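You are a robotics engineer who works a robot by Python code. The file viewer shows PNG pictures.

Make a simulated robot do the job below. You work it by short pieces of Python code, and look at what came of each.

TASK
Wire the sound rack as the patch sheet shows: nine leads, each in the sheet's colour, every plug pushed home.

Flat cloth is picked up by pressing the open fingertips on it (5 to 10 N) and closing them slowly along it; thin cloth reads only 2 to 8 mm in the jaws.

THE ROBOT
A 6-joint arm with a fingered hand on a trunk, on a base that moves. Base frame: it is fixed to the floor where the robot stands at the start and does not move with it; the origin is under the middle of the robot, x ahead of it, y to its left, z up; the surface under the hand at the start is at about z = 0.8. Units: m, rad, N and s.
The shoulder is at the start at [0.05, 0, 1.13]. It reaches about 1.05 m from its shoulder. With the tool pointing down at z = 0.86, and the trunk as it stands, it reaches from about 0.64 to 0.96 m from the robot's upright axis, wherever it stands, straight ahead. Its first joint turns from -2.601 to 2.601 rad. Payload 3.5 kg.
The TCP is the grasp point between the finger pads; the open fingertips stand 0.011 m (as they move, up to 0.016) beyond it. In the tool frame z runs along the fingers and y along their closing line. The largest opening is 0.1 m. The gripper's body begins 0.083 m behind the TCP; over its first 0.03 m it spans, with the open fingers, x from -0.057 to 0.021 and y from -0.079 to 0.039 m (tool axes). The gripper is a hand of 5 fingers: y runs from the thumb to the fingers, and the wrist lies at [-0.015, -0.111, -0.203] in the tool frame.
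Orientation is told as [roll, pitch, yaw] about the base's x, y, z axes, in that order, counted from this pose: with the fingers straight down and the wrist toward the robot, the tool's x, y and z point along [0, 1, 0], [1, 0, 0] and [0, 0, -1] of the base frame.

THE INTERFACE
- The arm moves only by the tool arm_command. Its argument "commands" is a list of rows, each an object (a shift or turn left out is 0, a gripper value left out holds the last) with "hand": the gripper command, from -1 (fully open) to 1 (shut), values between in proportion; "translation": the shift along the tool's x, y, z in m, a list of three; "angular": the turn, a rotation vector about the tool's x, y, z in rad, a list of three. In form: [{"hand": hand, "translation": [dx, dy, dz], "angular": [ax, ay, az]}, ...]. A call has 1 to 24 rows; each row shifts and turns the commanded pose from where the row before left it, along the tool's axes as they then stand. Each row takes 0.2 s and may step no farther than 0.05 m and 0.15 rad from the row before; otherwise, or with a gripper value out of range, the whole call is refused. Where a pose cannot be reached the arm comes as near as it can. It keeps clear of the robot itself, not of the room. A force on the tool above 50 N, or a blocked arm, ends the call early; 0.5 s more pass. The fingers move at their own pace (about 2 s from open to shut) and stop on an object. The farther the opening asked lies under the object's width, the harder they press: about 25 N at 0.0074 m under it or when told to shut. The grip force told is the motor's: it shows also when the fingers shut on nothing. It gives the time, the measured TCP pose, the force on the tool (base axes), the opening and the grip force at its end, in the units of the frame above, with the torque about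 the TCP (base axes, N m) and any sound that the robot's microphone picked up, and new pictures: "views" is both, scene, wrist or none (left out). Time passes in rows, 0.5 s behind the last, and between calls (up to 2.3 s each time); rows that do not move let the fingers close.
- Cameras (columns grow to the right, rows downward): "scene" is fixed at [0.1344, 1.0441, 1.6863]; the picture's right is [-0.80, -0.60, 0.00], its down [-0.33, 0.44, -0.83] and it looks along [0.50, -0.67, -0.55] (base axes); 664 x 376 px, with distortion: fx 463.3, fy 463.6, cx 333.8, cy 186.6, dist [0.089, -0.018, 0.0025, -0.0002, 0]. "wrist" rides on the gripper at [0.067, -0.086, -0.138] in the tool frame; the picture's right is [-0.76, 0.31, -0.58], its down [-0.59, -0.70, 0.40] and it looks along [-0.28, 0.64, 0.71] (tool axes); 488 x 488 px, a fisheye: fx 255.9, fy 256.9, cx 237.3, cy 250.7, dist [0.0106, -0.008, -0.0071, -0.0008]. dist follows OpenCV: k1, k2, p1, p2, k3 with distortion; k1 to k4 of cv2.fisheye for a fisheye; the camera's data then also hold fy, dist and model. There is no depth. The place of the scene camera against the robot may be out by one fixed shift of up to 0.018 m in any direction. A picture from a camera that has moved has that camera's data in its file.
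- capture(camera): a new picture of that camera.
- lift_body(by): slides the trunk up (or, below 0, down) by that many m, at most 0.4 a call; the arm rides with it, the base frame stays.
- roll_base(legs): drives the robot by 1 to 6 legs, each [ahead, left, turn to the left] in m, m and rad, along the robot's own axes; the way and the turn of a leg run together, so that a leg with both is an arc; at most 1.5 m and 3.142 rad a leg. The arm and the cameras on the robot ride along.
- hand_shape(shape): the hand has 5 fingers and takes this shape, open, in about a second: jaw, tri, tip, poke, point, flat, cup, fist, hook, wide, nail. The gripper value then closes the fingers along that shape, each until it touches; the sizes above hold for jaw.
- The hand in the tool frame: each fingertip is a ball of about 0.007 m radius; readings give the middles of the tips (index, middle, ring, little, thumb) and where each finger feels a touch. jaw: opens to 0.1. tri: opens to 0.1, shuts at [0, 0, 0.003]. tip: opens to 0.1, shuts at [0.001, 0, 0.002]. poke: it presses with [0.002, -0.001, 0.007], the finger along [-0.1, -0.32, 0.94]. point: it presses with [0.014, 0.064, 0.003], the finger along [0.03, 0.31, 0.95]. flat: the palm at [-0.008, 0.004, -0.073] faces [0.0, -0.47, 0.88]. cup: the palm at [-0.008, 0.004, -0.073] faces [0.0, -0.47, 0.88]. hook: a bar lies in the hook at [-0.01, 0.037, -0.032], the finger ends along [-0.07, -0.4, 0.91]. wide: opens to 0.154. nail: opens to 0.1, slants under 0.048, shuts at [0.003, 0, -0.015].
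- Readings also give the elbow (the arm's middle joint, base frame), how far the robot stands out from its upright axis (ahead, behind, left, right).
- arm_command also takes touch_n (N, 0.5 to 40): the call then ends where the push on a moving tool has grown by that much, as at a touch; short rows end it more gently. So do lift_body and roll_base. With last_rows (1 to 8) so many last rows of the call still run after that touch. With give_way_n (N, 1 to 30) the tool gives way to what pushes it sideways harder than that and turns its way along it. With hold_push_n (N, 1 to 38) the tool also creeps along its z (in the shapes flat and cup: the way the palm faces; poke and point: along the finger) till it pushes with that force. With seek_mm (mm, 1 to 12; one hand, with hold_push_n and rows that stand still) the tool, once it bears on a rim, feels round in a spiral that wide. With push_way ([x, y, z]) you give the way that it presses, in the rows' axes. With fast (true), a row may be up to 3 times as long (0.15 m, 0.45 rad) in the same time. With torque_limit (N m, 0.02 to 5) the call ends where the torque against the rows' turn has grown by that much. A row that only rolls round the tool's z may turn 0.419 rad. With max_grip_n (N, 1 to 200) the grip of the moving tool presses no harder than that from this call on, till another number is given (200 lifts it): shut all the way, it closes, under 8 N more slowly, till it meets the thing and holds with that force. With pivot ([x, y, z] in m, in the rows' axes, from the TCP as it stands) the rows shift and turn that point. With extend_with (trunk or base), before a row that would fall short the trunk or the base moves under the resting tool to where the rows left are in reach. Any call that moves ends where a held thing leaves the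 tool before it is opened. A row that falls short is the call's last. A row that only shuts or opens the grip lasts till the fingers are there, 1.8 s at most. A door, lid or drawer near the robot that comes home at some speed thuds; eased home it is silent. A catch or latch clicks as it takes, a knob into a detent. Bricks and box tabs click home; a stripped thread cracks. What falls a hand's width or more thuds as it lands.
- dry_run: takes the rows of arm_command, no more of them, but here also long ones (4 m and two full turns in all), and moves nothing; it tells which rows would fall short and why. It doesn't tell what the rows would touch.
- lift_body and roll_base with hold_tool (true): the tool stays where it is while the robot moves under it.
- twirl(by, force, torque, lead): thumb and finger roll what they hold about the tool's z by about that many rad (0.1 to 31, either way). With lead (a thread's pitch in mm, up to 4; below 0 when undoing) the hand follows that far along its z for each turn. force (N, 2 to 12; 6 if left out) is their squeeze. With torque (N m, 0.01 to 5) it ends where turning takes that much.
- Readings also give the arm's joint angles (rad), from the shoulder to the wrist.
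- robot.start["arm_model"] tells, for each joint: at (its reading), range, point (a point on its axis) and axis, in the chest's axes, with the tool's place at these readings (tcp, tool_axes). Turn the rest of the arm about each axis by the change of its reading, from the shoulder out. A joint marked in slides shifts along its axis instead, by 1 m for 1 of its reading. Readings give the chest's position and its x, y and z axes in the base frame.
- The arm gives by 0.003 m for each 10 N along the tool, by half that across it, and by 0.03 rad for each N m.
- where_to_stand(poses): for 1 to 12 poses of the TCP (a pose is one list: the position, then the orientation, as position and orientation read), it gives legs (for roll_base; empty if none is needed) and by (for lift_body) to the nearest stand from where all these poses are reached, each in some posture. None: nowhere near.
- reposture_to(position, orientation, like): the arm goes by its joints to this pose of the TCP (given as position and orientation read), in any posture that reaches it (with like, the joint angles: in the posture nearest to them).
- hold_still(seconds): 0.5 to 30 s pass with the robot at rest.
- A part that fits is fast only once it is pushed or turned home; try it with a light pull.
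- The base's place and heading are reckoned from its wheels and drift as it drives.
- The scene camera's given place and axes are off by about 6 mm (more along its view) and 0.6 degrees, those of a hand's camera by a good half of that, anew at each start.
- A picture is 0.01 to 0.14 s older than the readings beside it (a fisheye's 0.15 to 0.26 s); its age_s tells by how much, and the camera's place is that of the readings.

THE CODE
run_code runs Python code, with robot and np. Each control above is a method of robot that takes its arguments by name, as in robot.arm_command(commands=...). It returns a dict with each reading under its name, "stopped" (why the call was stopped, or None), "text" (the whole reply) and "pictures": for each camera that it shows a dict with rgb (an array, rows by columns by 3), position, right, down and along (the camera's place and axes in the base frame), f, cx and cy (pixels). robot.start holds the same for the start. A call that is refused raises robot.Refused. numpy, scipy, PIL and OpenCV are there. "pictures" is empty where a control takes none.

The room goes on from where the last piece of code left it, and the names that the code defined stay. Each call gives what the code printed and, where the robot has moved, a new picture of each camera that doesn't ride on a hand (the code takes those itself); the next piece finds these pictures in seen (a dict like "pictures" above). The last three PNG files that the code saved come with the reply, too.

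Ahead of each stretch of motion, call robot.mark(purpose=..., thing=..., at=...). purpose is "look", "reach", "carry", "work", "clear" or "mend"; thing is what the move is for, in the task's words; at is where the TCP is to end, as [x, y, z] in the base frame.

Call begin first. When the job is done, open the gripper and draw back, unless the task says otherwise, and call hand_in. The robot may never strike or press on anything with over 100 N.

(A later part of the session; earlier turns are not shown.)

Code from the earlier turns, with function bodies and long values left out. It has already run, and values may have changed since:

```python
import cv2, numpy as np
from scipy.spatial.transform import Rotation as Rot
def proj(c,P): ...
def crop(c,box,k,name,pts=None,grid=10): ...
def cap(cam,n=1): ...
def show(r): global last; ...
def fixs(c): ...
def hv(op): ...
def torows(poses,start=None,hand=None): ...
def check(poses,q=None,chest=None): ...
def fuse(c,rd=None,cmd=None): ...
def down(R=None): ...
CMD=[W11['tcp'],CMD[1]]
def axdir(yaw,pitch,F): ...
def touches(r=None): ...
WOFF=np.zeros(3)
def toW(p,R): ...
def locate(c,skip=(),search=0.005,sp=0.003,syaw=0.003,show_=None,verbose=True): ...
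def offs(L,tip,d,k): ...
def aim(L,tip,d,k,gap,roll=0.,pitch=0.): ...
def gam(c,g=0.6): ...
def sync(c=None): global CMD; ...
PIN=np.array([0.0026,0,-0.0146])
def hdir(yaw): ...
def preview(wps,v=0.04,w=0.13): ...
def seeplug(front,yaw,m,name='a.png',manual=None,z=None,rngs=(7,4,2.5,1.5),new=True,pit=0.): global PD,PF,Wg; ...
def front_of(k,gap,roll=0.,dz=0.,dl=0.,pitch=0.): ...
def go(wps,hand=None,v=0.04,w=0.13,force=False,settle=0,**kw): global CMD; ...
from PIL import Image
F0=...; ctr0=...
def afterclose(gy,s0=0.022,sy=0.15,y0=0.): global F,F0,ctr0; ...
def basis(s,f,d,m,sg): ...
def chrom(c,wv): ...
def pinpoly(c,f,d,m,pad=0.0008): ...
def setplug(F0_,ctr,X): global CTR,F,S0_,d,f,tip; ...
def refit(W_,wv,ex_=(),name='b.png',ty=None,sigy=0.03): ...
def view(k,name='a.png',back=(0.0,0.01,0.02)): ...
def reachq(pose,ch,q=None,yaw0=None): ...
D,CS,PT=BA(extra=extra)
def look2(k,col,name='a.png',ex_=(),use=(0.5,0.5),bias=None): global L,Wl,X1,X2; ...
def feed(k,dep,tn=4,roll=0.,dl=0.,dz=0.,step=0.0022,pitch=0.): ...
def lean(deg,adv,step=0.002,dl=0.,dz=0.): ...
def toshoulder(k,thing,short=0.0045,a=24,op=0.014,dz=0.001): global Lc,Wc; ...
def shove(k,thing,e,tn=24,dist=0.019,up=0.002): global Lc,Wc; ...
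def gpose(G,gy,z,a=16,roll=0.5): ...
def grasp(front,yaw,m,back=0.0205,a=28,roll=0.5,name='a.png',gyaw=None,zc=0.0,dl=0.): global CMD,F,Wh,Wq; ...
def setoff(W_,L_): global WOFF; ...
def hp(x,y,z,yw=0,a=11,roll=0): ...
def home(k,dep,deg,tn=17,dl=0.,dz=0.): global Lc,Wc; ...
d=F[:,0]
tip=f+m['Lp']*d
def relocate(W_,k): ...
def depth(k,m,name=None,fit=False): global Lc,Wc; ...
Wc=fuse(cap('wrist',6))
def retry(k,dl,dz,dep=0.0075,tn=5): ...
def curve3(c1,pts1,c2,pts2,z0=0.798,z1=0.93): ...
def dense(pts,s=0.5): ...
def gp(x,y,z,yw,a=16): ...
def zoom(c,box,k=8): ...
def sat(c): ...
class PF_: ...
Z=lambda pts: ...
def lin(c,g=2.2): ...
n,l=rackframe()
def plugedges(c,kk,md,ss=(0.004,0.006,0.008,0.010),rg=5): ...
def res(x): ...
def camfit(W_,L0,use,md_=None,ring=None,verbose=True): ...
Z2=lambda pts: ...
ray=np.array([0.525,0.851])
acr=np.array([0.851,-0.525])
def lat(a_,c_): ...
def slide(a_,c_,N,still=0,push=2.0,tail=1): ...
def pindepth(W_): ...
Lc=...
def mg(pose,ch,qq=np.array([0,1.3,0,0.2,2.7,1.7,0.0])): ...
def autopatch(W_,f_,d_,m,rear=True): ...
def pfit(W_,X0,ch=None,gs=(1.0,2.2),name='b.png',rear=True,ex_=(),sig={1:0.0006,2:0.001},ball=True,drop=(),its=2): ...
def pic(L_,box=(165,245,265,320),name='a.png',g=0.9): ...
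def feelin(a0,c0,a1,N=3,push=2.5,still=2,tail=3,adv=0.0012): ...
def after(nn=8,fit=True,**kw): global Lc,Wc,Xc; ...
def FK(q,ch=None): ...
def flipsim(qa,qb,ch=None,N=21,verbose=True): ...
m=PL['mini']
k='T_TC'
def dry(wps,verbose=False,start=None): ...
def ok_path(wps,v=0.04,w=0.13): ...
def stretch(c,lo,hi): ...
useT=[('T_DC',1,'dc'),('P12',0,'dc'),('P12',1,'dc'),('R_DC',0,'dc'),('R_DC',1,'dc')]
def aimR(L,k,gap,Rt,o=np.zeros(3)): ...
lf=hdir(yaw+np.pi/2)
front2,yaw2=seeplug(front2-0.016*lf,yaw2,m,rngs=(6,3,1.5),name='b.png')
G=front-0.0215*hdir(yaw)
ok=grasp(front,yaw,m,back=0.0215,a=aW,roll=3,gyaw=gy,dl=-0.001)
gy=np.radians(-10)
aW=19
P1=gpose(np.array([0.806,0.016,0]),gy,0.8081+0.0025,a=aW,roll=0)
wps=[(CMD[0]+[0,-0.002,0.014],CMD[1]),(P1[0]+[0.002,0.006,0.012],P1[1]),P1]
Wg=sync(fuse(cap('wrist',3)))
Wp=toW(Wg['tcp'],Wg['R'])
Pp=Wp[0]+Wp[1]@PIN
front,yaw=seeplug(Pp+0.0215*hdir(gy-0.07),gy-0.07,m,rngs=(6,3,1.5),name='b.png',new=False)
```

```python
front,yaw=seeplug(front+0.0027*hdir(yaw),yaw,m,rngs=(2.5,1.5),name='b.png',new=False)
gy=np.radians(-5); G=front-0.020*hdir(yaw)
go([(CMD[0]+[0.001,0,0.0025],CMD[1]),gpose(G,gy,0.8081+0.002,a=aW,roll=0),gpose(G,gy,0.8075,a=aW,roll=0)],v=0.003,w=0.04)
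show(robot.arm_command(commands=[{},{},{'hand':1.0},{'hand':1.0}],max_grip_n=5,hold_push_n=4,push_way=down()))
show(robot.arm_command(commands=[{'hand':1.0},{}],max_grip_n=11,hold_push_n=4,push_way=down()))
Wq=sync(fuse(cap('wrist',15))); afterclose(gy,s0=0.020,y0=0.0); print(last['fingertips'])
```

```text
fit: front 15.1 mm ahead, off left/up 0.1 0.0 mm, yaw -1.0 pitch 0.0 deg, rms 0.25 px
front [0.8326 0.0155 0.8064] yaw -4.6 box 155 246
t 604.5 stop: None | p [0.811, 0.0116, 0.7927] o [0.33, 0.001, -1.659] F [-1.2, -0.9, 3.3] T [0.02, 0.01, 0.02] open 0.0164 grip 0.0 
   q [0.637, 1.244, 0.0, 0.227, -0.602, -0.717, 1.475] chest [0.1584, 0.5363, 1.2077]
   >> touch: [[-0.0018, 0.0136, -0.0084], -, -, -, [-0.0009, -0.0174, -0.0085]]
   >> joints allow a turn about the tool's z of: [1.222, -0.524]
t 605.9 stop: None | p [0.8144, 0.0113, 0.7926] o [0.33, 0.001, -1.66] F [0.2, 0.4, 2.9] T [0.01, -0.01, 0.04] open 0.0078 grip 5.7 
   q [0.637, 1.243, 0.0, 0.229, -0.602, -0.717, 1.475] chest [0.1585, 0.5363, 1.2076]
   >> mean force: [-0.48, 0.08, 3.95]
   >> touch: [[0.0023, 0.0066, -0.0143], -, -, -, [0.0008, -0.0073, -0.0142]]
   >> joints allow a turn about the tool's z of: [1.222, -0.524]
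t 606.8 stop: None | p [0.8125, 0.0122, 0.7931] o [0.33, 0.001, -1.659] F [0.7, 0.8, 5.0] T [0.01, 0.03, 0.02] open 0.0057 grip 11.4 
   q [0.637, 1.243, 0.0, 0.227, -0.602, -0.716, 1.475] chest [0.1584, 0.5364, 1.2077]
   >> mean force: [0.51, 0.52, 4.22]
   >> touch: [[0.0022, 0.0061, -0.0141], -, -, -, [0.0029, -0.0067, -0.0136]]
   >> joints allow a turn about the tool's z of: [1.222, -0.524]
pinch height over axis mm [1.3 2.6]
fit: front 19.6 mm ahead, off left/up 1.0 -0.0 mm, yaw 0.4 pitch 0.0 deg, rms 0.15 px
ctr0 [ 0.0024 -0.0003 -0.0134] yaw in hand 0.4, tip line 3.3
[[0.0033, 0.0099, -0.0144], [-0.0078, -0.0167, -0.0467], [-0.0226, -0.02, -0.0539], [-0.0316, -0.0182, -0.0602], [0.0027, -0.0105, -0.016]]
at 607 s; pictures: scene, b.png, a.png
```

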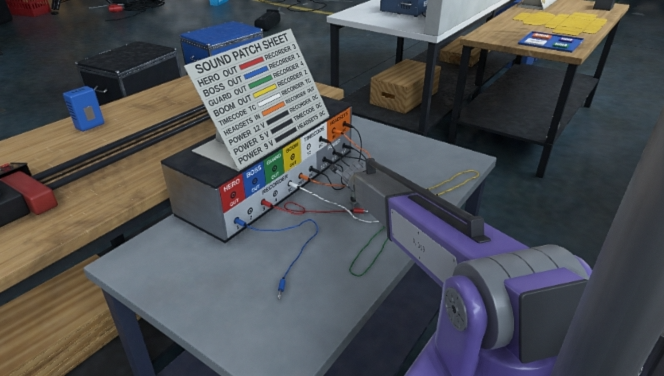

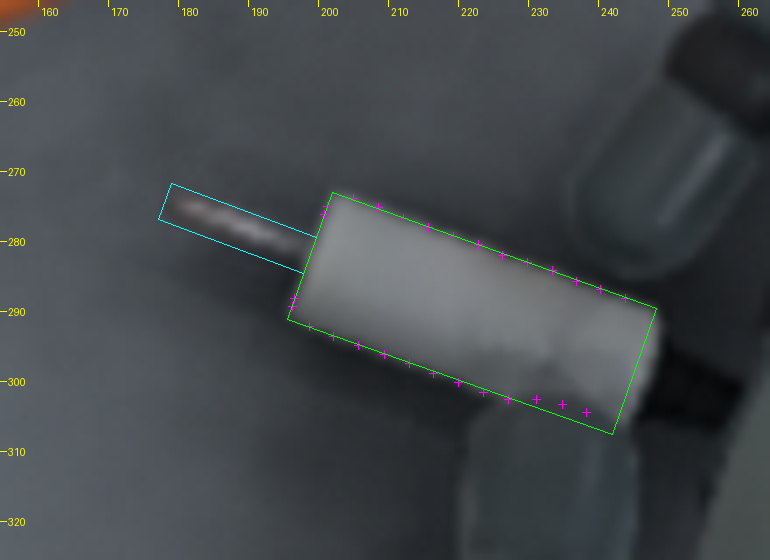

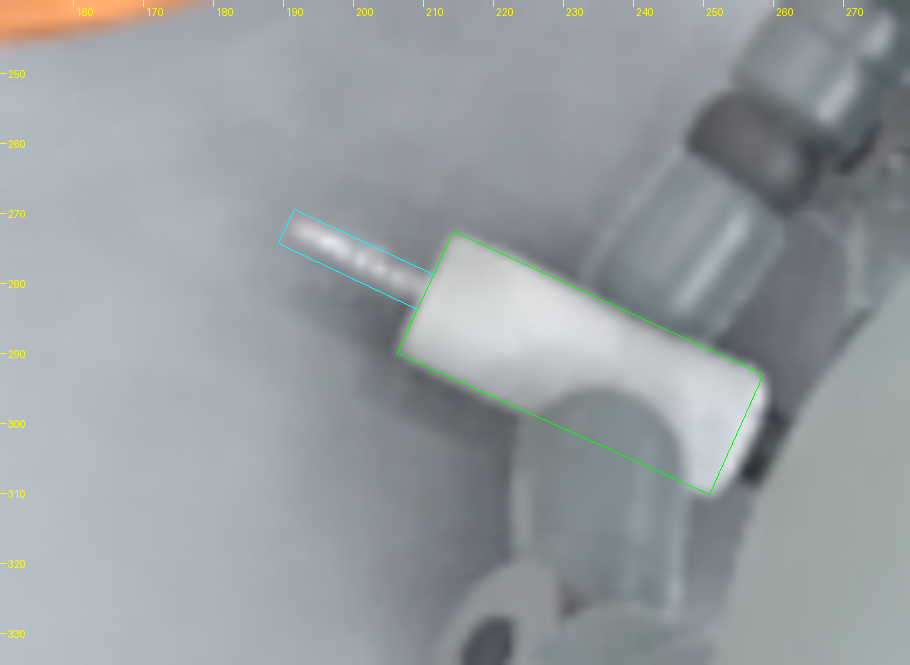

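```python
Xq=np.array([S0_,0.001,0,np.arctan2(*(F0.T@d)[[1,0]]),0]); Wq0=Wq
print('table'); Xt=pfit(Wq0,Xq,name=None,gs=(1.0,2.2),sig={1:0.0006,2:0.0003})
wps=[hp(0.812,0.017,0.85,-4,19),hp(0.83,0.022,0.925,-2,19),hp(0.90,0.028,0.945,-1.5,19),front_of(k,0.02,dz=0.002),front_of(k,0.008,dz=0.0015)]
preview(wps)
if ok_path(wps):
    robot.mark(purpose='carry',thing='second plug of the white lead to TIMECODE TC',at=[float(x) for x in wps[-1][0]])
    go(wps,hand=1.0,settle=2,v=0.03)
    Wl=fuse(cap('wrist',25),cmd=CMD[0]); L=locate(Wl); offs(L,tip,d,k)
    print('now'); XS=pfit(Wl,Xq+[0.0003,0,-0.001,0,0],sig={1:0.0005,2:0.001}); pic(L); print(last['fingertips'])
```

```text
table
s 19.6 left 1.0 up -0.1 yaw 1.3±0.4 pitch 2.0±0.5 r 6.10 L 31.50 sg 0.85 sh 0.30 Lp 14.00 rp 1.75 rms 2.74
    g 1.0 tip left 1.7 up 1.0
s 19.6 left 0.6 up -0.7 yaw 0.5±0.4 pitch 0.5±0.6 r 6.10 L 31.50 sg 0.76 sh 0.30 Lp 14.00 rp 1.75 rms 3.26
    g 2.2 tip left 0.9 up -0.4
rows 8 margins [1.9136 0.6062 0.0197 2.2828 1.1105 1.5594] jump 0.05 q [ 0.541   1.4521  0.      0.3119 -0.496  -0.8962  1.3214] {'wrist': 0.109, 'base': 0.078, 'cam': 0.043, 'fore': 0.155, 'palm': 0.042, 'kn': 0.067}
t 610.0 stop: None | p [0.9626, 0.0225, 0.9265] o [0.33, -0.001, -1.551] F [-0.5, 0.3, -0.7] T [-0.01, 0.01, -0.01] open 0.0057 grip 4.4 
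   q [0.525, 1.452, 0.0, 0.309, -0.499, -0.895, 1.328] chest [0.1603, 0.5356, 1.2085]
   >> mean force: [0.09, -0.02, -0.21]
   >> touch: [[0.0043, 0.0057, -0.0131], -, -, -, [0.0032, -0.006, -0.0134]]
   >> joints allow a turn about the tool's z of: [0.175, -1.745]
locate ['BOOM', 'T_TC'] shift mm [ 0.5  1.3 -0.7] rot deg [ 0.02  0.   -0.11] max res px 0.07
pin vs T_TC: gap 7.6 left 1.2 up 0.4 mm; axis yaw -0.2 pitch 0.0 deg
now
s 18.8 left 0.3 up -1.6 yaw 0.0±0.8 pitch -4.4±1.3 r 6.10 L 31.50 sg 0.83 sh 0.30 Lp 14.00 rp 1.75 rms 2.93
    g 1.0 tip left 0.3 up -4.1
s 19.3 left 0.1 up -2.2 yaw 2.2±0.8 pitch -0.9±1.3 r 6.10 L 31.50 sg 0.76 sh 0.30 Lp 14.00 rp 1.75 rms 4.22
    g 2.2 tip left 1.3 up -2.7
[[0.0045, 0.0106, -0.0149], [-0.0078, -0.0167, -0.0467], [-0.0227, -0.019, -0.0541], [-0.0319, -0.0167, -0.0615], [0.0025, -0.0107, -0.0153]]
at 610 s; pictures: scene, b.png, a.png
```

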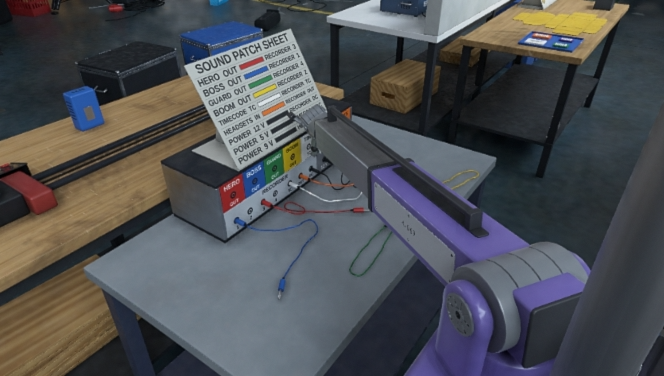

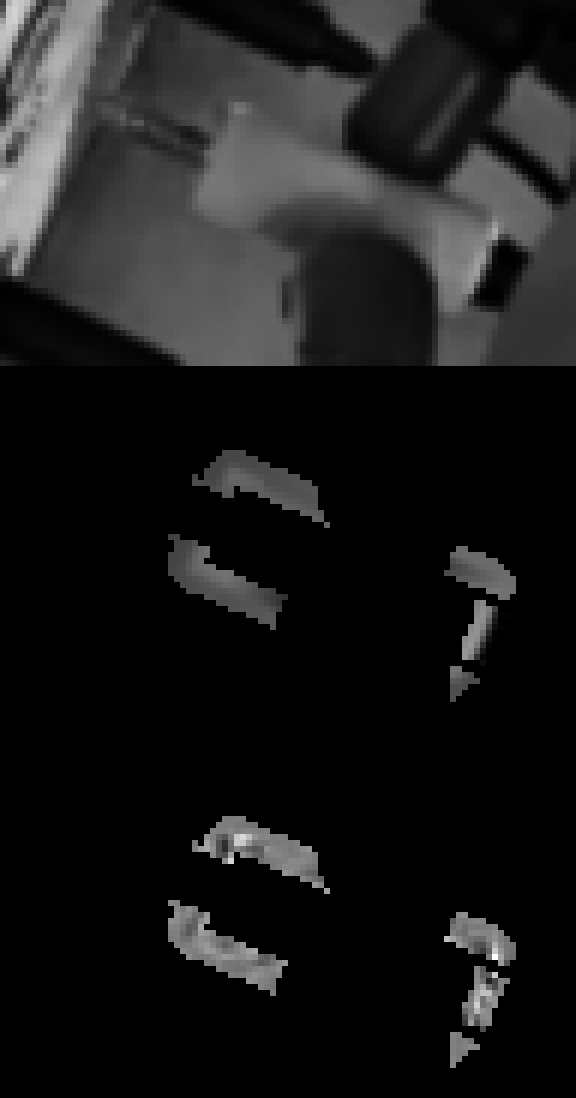

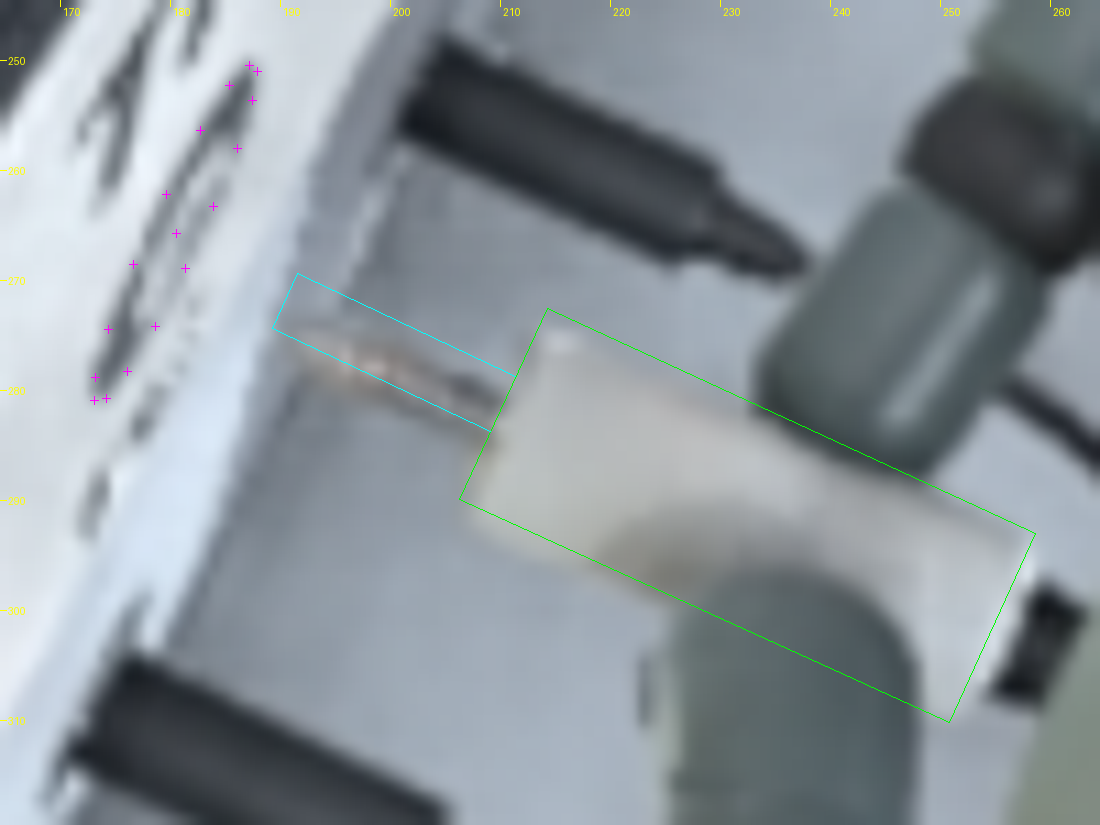

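```python
Xn=np.array([0.0193,0.0007,-0.0011,np.radians(1.3),np.radians(-2.7)]); setplug(F0,ctr0,Xn); offs(L,tip,d,k); pic(L,name='b.png')
robot.mark(purpose='work',thing='second plug of the white lead into TIMECODE TC',at=[float(x) for x in front_of(k,-0.014)[0]])
a1=aim(L,tip,d,k,0.0028); a1=(a1[0]+lat(0.0005,0),a1[1]); preview([a1],v=0.003,w=0.03)
go([a1],v=0.003,w=0.03,settle=2)
Wl=fuse(cap('wrist',30),cmd=CMD[0]); L=locate(Wl); L=camfit(Wl,L,useT)
XS=pfit(Wl,Xn,name=None,sig={1:0.0005,2:0.001}); e=offs(L,tip,d,k); pic(L)
print('along %.1f across %.1f'%(np.array([e@l,e[2]])@ray*1e3,np.array([e@l,e[2]])@acr*1e3))
```

```text
pin vs T_TC: gap 7.9 left 1.5 up -2.2 mm; axis yaw 0.7 pitch -2.7 deg
rows 3 margins [2.0232 0.7839 0.022  2.3672 1.1208 1.6445] jump 0.02 q [ 0.5425  1.4472  0.      0.3088 -0.4922 -0.8608  1.3574] {'wrist': 0.109, 'base': 0.077, 'cam': 0.044, 'fore': 0.155, 'palm': 0.04, 'kn': 0.064}
t 611.1 stop: None | p [0.9685, 0.0207, 0.9277] o [0.375, 0.006, -1.56] F [-0.2, -0.5, -0.6] T [-0.01, 0.01, 0.0] open 0.0057 grip 5.2 
   q [0.531, 1.449, 0.0, 0.309, -0.487, -0.862, 1.353] chest [0.1603, 0.5356, 1.2085]
   >> mean force: [-0.46, -0.15, -0.24]
   >> touch: [[0.0037, 0.0059, -0.0133], -, -, -, [0.0038, -0.0061, -0.013]]
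   >> joints allow a turn about the tool's z of: [0.349, -1.745]
locate ['BOOM', 'T_TC'] shift mm [-0.1  0.3 -0.7] rot deg [ 0.01  0.   -0.11] max res px 0.07
camfit left -0.1 up 0.0 mm roll -0.3 mrad [-0.02  0.11  0.14 -0.01 -0.01]
s 19.1 left -0.1 up -2.6 yaw 3.2±0.7 pitch 0.6±0.9 r 6.10 L 31.50 sg 0.85 sh 0.30 Lp 14.00 rp 1.75 rms 2.82
    g 1.0 tip left 1.8 up -2.2
s 19.1 left -0.6 up -3.3 yaw 2.6±0.9 pitch -0.2±1.5 r 6.10 L 31.50 sg 0.78 sh 0.30 Lp 14.00 rp 1.75 rms 3.36
    g 2.2 tip left 0.9 up -3.5
pin vs T_TC: gap 3.5 left -1.2 up -0.2 mm; axis yaw 0.2 pitch -0.1 deg
along -0.8 across -1.0
at 611 s; pictures: scene, b.png, a.png
```

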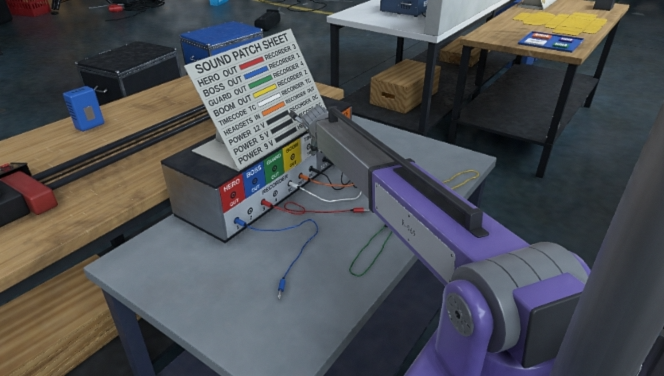

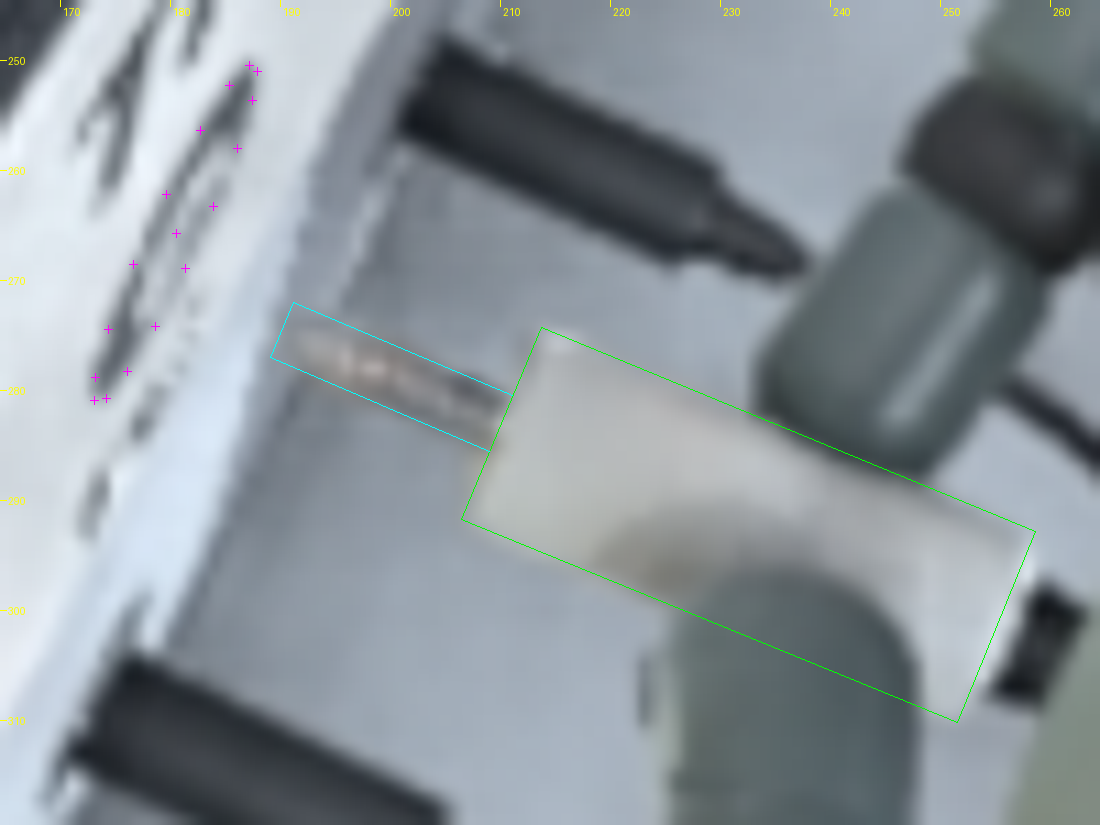

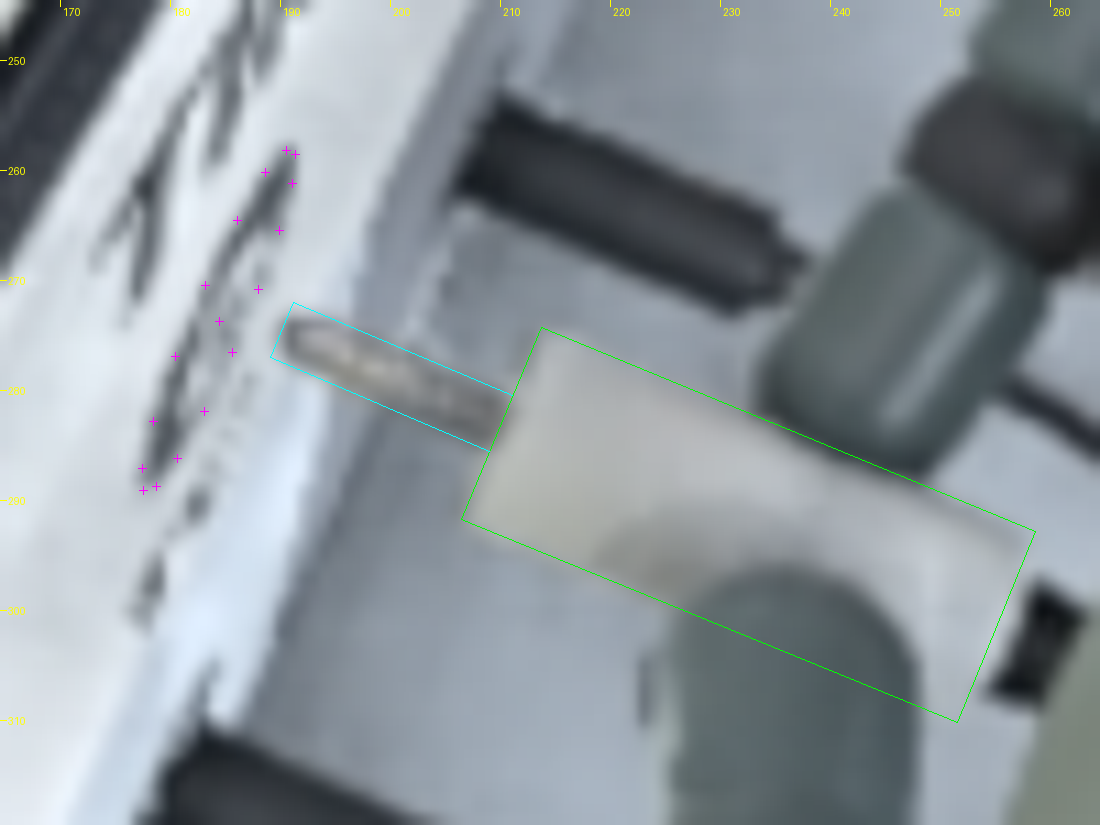

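```python
def enter2(a0,c0,gap,dep=0.0062,tn=2.8,step=0.0013,off=0.0008):
    R=CMD[1]; no=Rot.from_euler('z',-WOFF[2]).apply(n); T=lambda v:{'translation':[float(x) for x in R.T@v]}
    pre=max(0,gap-0.002); N=int(np.ceil((gap-pre+dep)/step))
    rows=[T(lat(a0,c0)+0.5*pre*no),T(0.5*pre*no)]+[T(no*(gap-pre+dep)/N)]*N
    if off: rows+=[T(-off*no)]
    r=show(robot.arm_command(commands=rows,touch_n=tn,**({'last_rows':1} if off else {}))); sync(); return r
enter2(0.0013,0.00075,0.0035)
dep=after(nn=15,sig={1:0.0005,2:0.001})
```

```text
t 613.8 stop: None | p [0.971, 0.0219, 0.9271] o [0.375, 0.006, -1.56] F [-1.6, -1.3, 0.0] T [0.01, -0.03, -0.01] open 0.0057 grip 5.1 
   q [0.527, 1.45, 0.0, 0.311, -0.489, -0.864, 1.356] chest [0.1601, 0.5356, 1.2085]
   >> touch: [[0.0047, 0.0061, -0.0128], -, -, -, [0.0043, -0.0058, -0.0129]]
   >> joints allow a turn about the tool's z of: [0.175, -1.745]
   >> a touch in row 7; it went on from row 10
s 19.8 left 0.8 up -1.1 yaw 0.9±0.8 pitch 2.9±1.2 r 6.10 L 31.50 sg 0.77 sh 0.30 Lp 14.00 rp 1.75 rms 3.68
    g 2.2 tip left 1.4 up 0.7
pin vs T_TC: gap -0.4 left -0.1 up 4.3 mm; axis yaw -0.1 pitch 5.5 deg
at 614 s; pictures: scene, a.png
```

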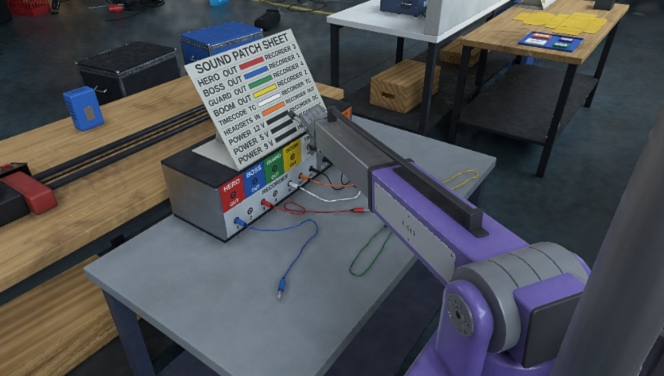

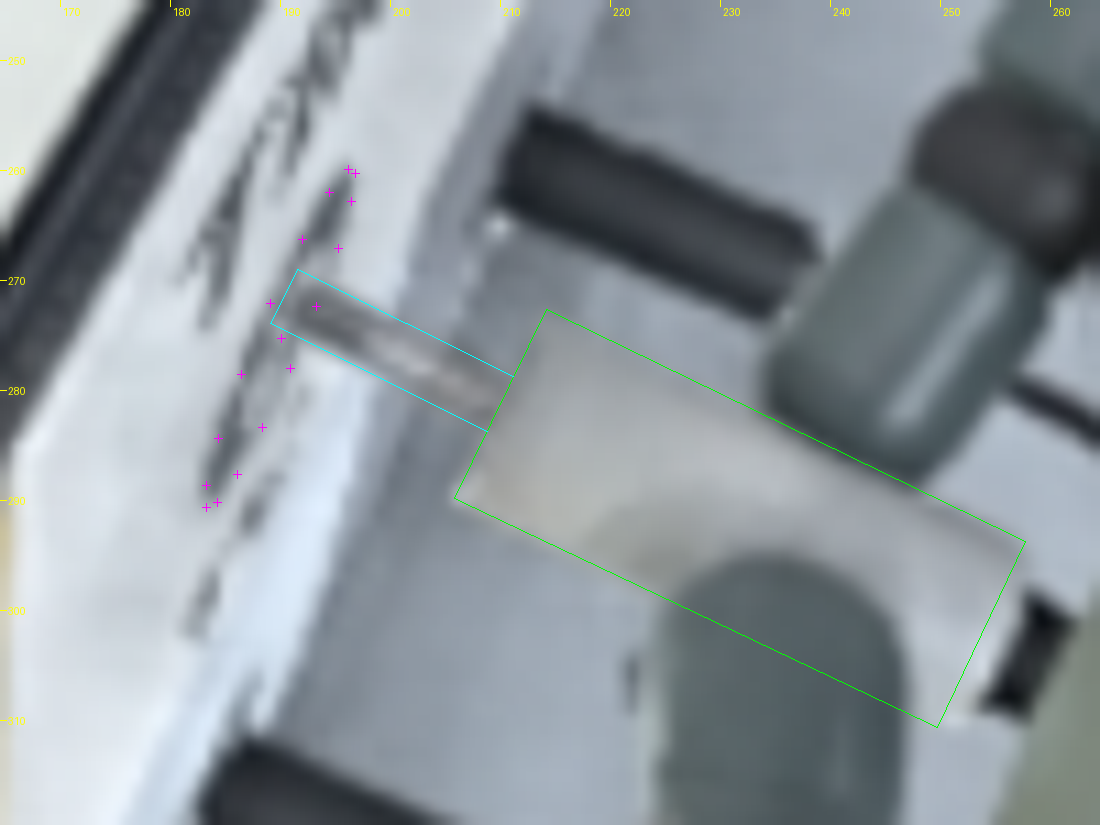

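```python
Wl=Wc; L=camfit(Wc,Lc,useT); offs(L,tip,d,k)
Xn=Xc.copy(); b_=0.002/0.0335; Xn[3]+=0.53*b_; Xn[4]+=0.85*b_; setplug(F0,ctr0,Xn); offs(L,tip,d,k)
Rt=Rot.from_rotvec(l*np.radians(3.5)).as_matrix()@L['R']
a1=aimR(L,k,0.0028,Rt,np.array([0,0,-0.0015])); a2=aimR(L,k,-0.007,Rt); print(np.degrees(np.arcsin((Rt@d)[2])))
wps=[(CMD[0]-0.0028*n,CMD[1]),a1]; preview(wps+[a2],v=0.003,w=0.04)
robot.mark(purpose='mend',thing='second plug of the white lead: line it up with TIMECODE TC',at=[float(x) for x in a1[0]])
go(wps,v=0.003,w=0.04,settle=2)
Wl=fuse(cap('wrist',30),cmd=CMD[0]); L=camfit(Wl,locate(Wl),useT)
XS=pfit(Wl,Xn,name=None,sig={1:0.0005,2:0.001}); e=offs(L,tip,d,k); pic(L)
print(Xn,'along %.1f across %.1f'%(np.array([e@l,e[2]])@ray*1e3,np.array([e@l,e[2]])@acr*1e3))
```

```text
camfit left -0.0 up -0.1 mm roll 0.7 mrad [ 0.03  0.08 -0.01 -0.01  0.03]
pin vs T_TC: gap -0.4 left -0.0 up 4.2 mm; axis yaw -0.1 pitch 5.5 deg
pin vs T_TC: gap -0.2 left 1.0 up 5.9 mm; axis yaw 1.7 pitch 8.5 deg
4.951932906703643
rows 8 margins [2.0238 0.7838 0.0054 2.3541 1.0888 1.648 ] jump 0.02 q [ 0.5305  1.451   0.      0.3262 -0.5083 -0.9183  1.3369] {'wrist': 0.092, 'base': 0.062, 'cam': 0.026, 'fore': 0.139, 'palm': 0.026, 'kn': 0.053}
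t 615.1 stop: None | p [0.9685, 0.0219, 0.9222] o [0.31, 0.002, -1.559] F [0.4, 0.1, -0.9] T [-0.03, 0.02, 0.01] open 0.0057 grip 4.9 
   q [0.522, 1.45, 0.0, 0.318, -0.508, -0.915, 1.332] chest [0.1603, 0.5356, 1.2085]
   >> mean force: [-0.45, 0.04, -0.34]
   >> touch: [[0.0043, 0.0059, -0.0126], -, -, -, [0.0038, -0.0057, -0.0131]]
   >> joints allow a turn about the tool's z of: [0.175, -1.571]
locate ['BOOM'] shift mm [ 0.  -0.2  0. ] rot deg [-0. -0. -0.] max res px 0.0
camfit left 0.1 up 0.2 mm roll 1.2 mrad [ 0.06  0.02 -0.12  0.02  0.07]
s 20.2 left 1.1 up -1.0 yaw 8.2±1.2 pitch 16.8±1.7 r 6.10 L 31.50 sg 0.86 sh 0.30 Lp 14.00 rp 1.75 rms 2.48
    g 1.0 tip left 6.0 up 9.0
s 20.4 left 0.7 up -1.6 yaw 7.0±0.8 pitch 14.8±1.2 r 6.10 L 31.50 sg 0.67 sh 0.30 Lp 14.00 rp 1.75 rms 3.58
    g 2.2 tip left 4.8 up 7.3
pin vs T_TC: gap 2.7 left 0.1 up -1.6 mm; axis yaw 1.8 pitch 4.8 deg
[ 0.0198  0.0008 -0.0011  0.0476  0.1019] along -1.3 across 0.9
at 615 s; pictures: scene, a.png
```

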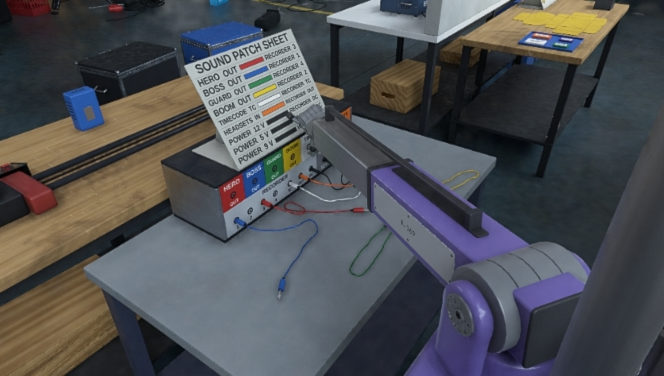

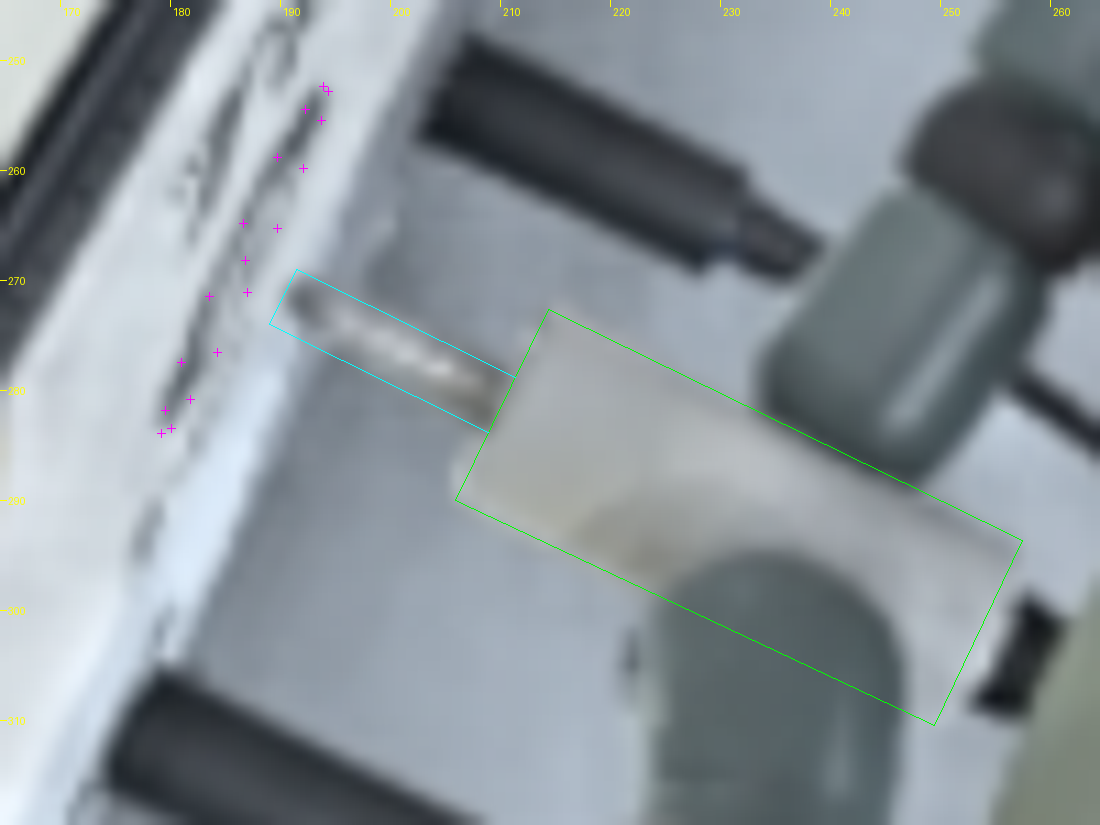

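```python
S1=fixs(cap('scene',40))
def axpts(L_,X,ss=(-0.014,0,0.0315,0.0435)):
    dd=axdir(X[3],X[4],F0); f_=ctr0+F0@[0,X[1],X[2]]+X[0]*dd; return np.array([L_['tcp']+L_['R']@(f_-s_*dd) for s_ in ss])
Xa=Xn; Xb=np.array([0.0203,0.0008,-0.0014,np.radians(7.3),np.radians(15.3)])
print(proj(S1,axpts(L,Xa)),proj(S1,axpts(L,Xb)),proj(S1,[PT[k]]))
crop(gam(S1,0.9),(298,132,338,162),28,'a.png',np.r_[proj(S1,axpts(L,Xa)),proj(S1,[PT[k]])])
Image.fromarray(zoom(stretch(Wl,50,160),(180,258,268,322),13)).save('b.png')
```

```text
[[308.7989 146.6138]
 [312.2912 148.0955]
 [320.2445 151.4692]
 [323.3099 152.7693]] [[308.4044 145.5556]
 [312.015  147.4866]
 [320.1978 151.8622]
 [323.3371 153.5407]] [[308.1427 145.9268]]
at 615 s; pictures: a.png, b.png
```

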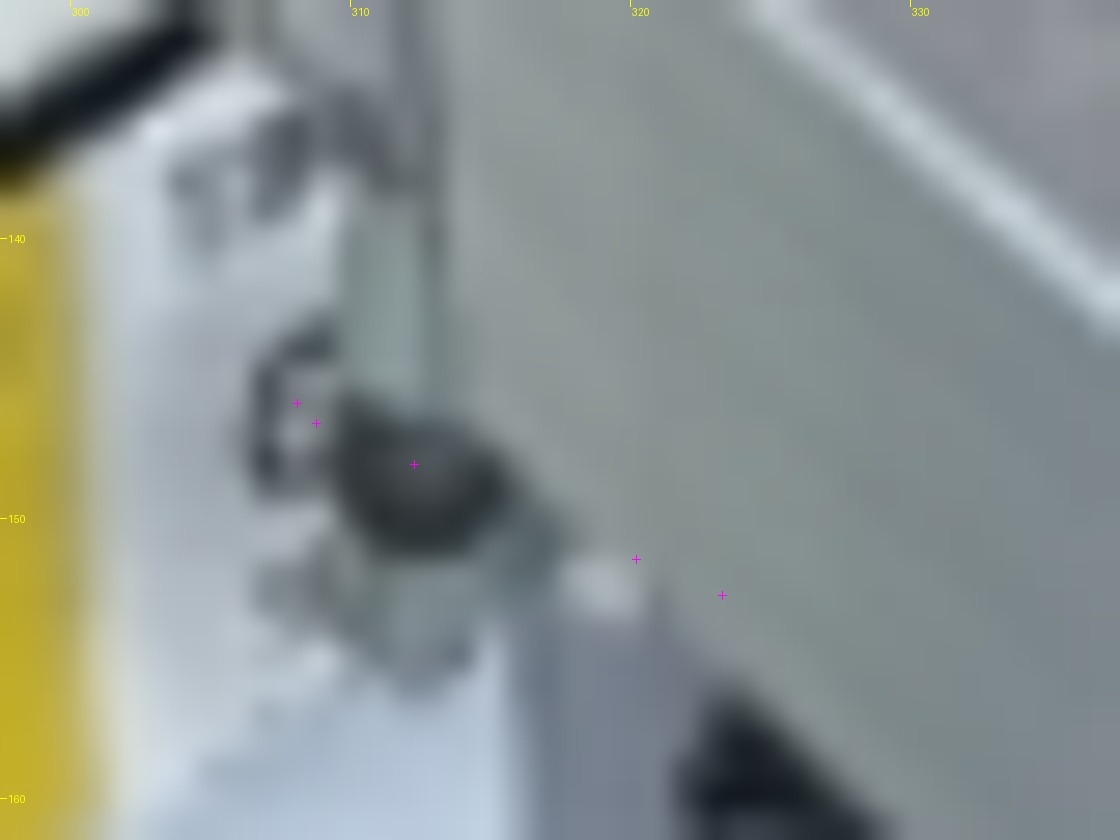

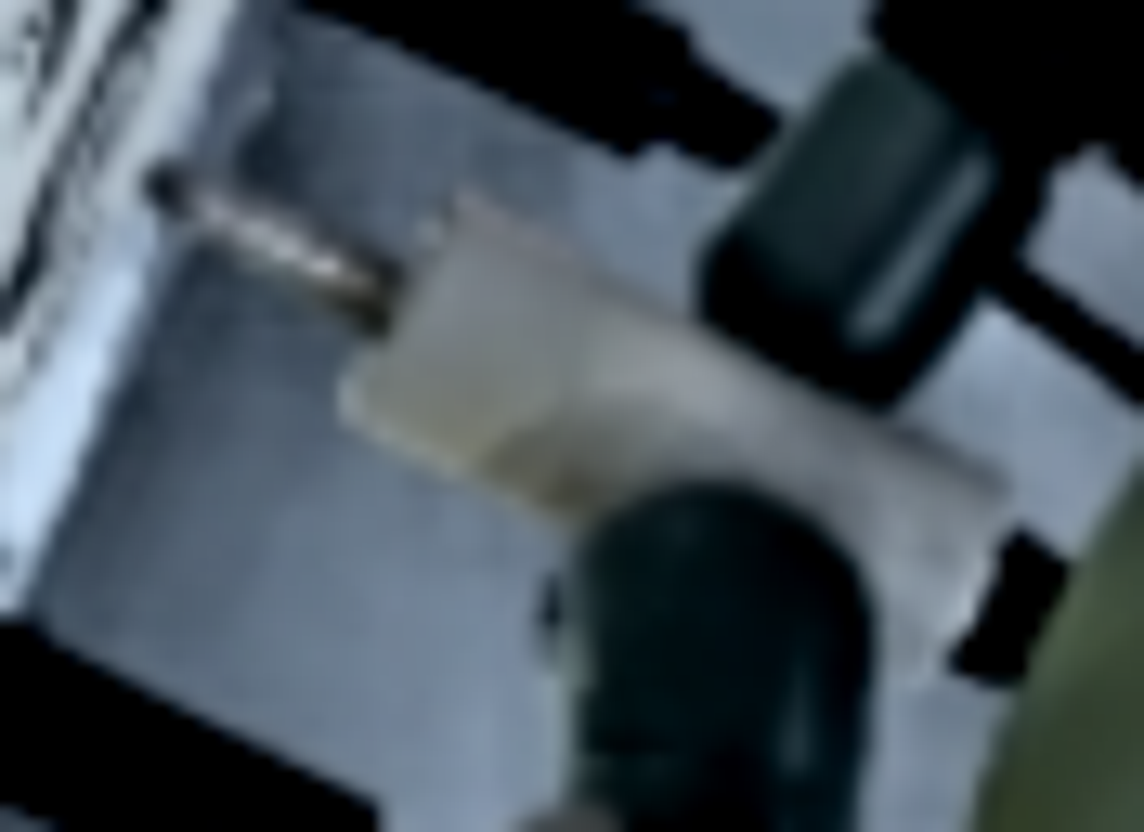

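```python
Xn=np.array([0.0198,0.0007,-0.0012,np.radians(-0.1),np.radians(1.3)]); setplug(F0,ctr0,Xn); e=offs(L,tip,d,k)
def alac(e): v=np.array([e@l,e[2]]); return v@ray,v@acr
al_,ac_=alac(e); print(al_,ac_)
def scan(a0,c0,adv,a1,push=1.2,still=2,tail=1,zig=0.0003,step=0.0005):
    R=CMD[1]; no=Rot.from_euler('z',-WOFF[2]).apply(n); T=lambda v:{'translation':[float(x) for x in R.T@v]}
    rows=[T(lat(a0,c0)+0.4*adv*no),T(0.6*adv*no)] if (adv or a0 or c0) else []
    N=int(round(abs(a1)/step)); z=np.r_[0,[zig*(1 if (i//2)%2==0 else -1) for i in range(N-1)],0]
    rows+=[{}]*still+[T(lat(a1/N,z[i+1]-z[i])) for i in range(N)]+[{}]*tail
    show(robot.arm_command(commands=rows,hold_push_n=push,push_way=[float(x) for x in R.T@no])); sync()
def status(nn=15):
    global Wc,Lc
    Wc=fuse(cap('wrist',nn),cmd=CMD[0]); Lc=camfit(Wc,relocate(Wc,k),useT) if k=='T_TC' else relocate(Wc,k)
    e=offs(Lc,tip,d,k); print('along %.1f across %.1f'%tuple(np.array(alac(e))*1e3)); pic(Lc); return e
robot.mark(purpose='work',thing='second plug of the white lead: feel for the hole of TIMECODE TC',at=[float(x) for x in front_of(k,-0.014)[0]])
scan(-0.002-al_,-ac_,0.002,0.0025)
e=status()
```

```text
pin vs T_TC: gap 2.6 left -1.7 up -4.4 mm; axis yaw -1.0 pitch 0.2 deg
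-0.0046469447398138864 0.0009163108396556738
t 617.3 stop: None | p [0.9734, 0.0223, 0.927] o [0.31, 0.002, -1.559] F [-0.5, 0.7, 0.1] T [0.03, -0.02, 0.0] open 0.0057 grip 5.0 
   q [0.518, 1.457, 0.0, 0.321, -0.508, -0.923, 1.333] chest [0.1603, 0.5356, 1.2085]
   >> touch: [[0.0043, 0.0052, -0.0124], -, -, -, [0.0033, -0.0066, -0.0123]]
   >> joints allow a turn about the tool's z of: [0.175, -1.571]
no sockets
camfit left 0.5 up -0.8 mm roll 0.4 mrad [-0.01  0.04  0.02  0.03  0.05]
pin vs T_TC: gap -2.4 left -0.5 up -0.4 mm; axis yaw -1.0 pitch 0.2 deg
along -0.5 across -0.2
at 617 s; pictures: scene, a.png
```

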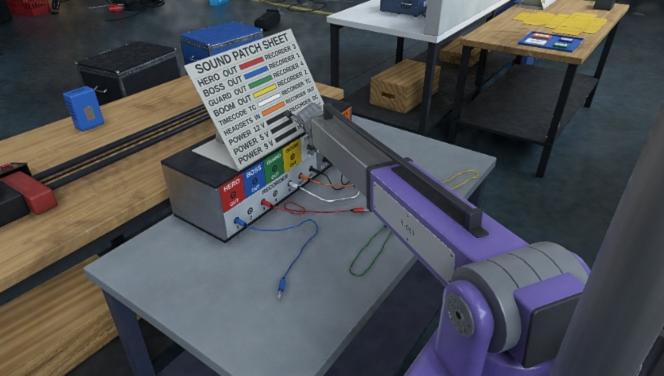

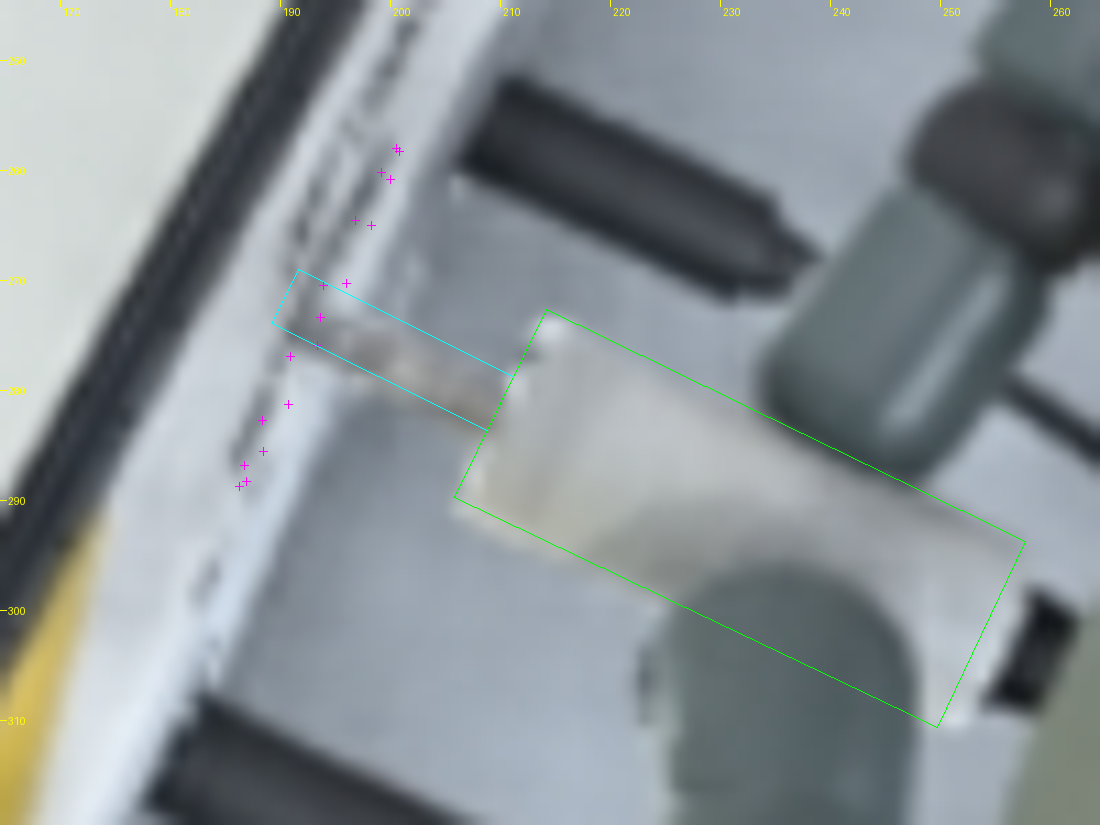

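```python
def hscan(dl,push=1.3,pre=(),still=0,tail=2,step=0.0006):
    R=CMD[1]; no=Rot.from_euler('z',-WOFF[2]).apply(n); T=lambda v:{'translation':[float(x) for x in R.T@v]}
    if len(pre): show(robot.arm_command(commands=[T(v) for v in pre]))
    N=int(round(abs(dl)/step)); rows=[{}]*still+[T(l*dl/N)]*N+[{}]*tail
    show(robot.arm_command(commands=rows,hold_push_n=push,push_way=[float(x) for x in R.T@no])); sync()
hscan(-0.003)
e=status()
```

```text
t 619.0 stop: None | p [0.9741, 0.0204, 0.9269] o [0.312, 0.002, -1.558] F [-1.4, -0.6, 0.0] T [-0.04, -0.02, 0.0] open 0.0057 grip 4.9 
   q [0.518, 1.457, 0.0, 0.323, -0.508, -0.922, 1.332] chest [0.1602, 0.5356, 1.2085]
   >> mean force: [-0.88, 0.7, -0.2]
   >> touch: [[0.0027, 0.0058, -0.0134], -, -, -, [0.0039, -0.0061, -0.0124]]
   >> joints allow a turn about the tool's z of: [0.175, -1.571]
no sockets
camfit left 0.7 up -0.5 mm roll 1.0 mrad [ 0.02  0.1   0.02 -0.02  0.01]
pin vs T_TC: gap -3.5 left -2.6 up 0.2 mm; axis yaw -1.0 pitch 0.3 deg
along -1.2 across -2.3
at 619 s; pictures: scene, a.png
```

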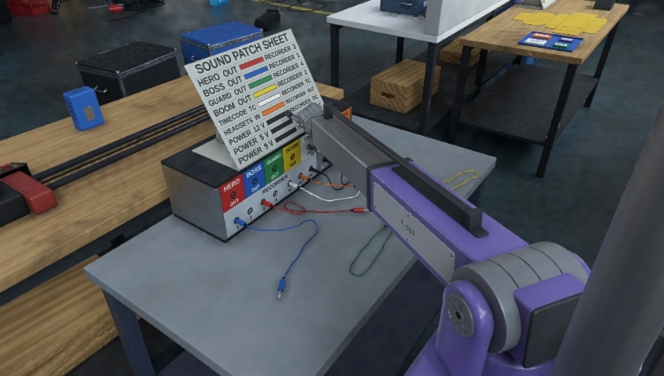

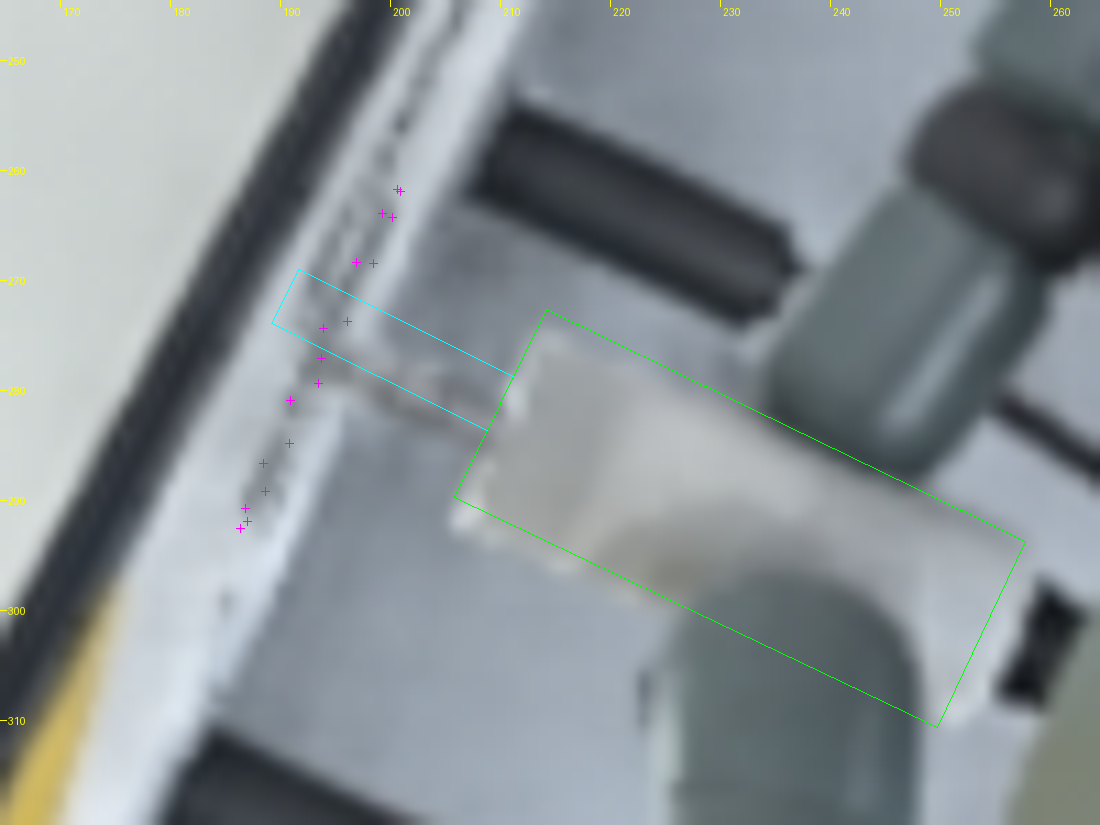

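```python
robot.mark(purpose='work',thing='second plug of the white lead into TIMECODE TC',at=[float(x) for x in CMD[0]+0.005*n])
ps=lean(4,0.005,step=0.00125,dl=0.0019)
ps+=[(ps[-1][0]+n*0.0013*i,ps[-1][1]) for i in range(1,5)]
print(check(ps)[0])
r=show(robot.arm_command(commands=torows(ps,hand=1.0),touch_n=6,max_grip_n=18)); sync()
e=status()
```

```text
[2.0295 0.7836 0.0097 2.36   1.1025 1.6358]
t 621.3 stop: stopped in row 8: the force on the tool changed by as much as was asked; the commanded pose now lies on the row's line, as far along as the tool got | p [0.981, 0.0228, 0.9275] o [0.38, 0.003, -1.559] F [-4.3, 0.6, -1.2] T [-0.01, -0.02, 0.04] open 0.0035 grip 17.8 
   q [0.52, 1.45, 0.0, 0.318, -0.494, -0.862, 1.368] chest [0.1599, 0.5356, 1.2085]
   >> touch: [[0.0032, 0.0049, -0.0144], -, -, -, [0.0045, -0.006, -0.0105]]
   >> joints allow a turn about the tool's z of: [0.175, -0.698]
   >> stopped in row 8: the force on the tool changed by as much as was asked; the commanded pose now lies on the row's line, as far along as the tool got
no sockets
camfit left -0.0 up -0.2 mm roll 2.0 mrad [ 0.08  0.07 -0.15 -0.    0.09]
pin vs T_TC: gap -9.6 left -1.0 up 3.2 mm; axis yaw -1.1 pitch 4.2 deg
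along 2.2 across -2.5
at 621 s; pictures: scene, a.png
```

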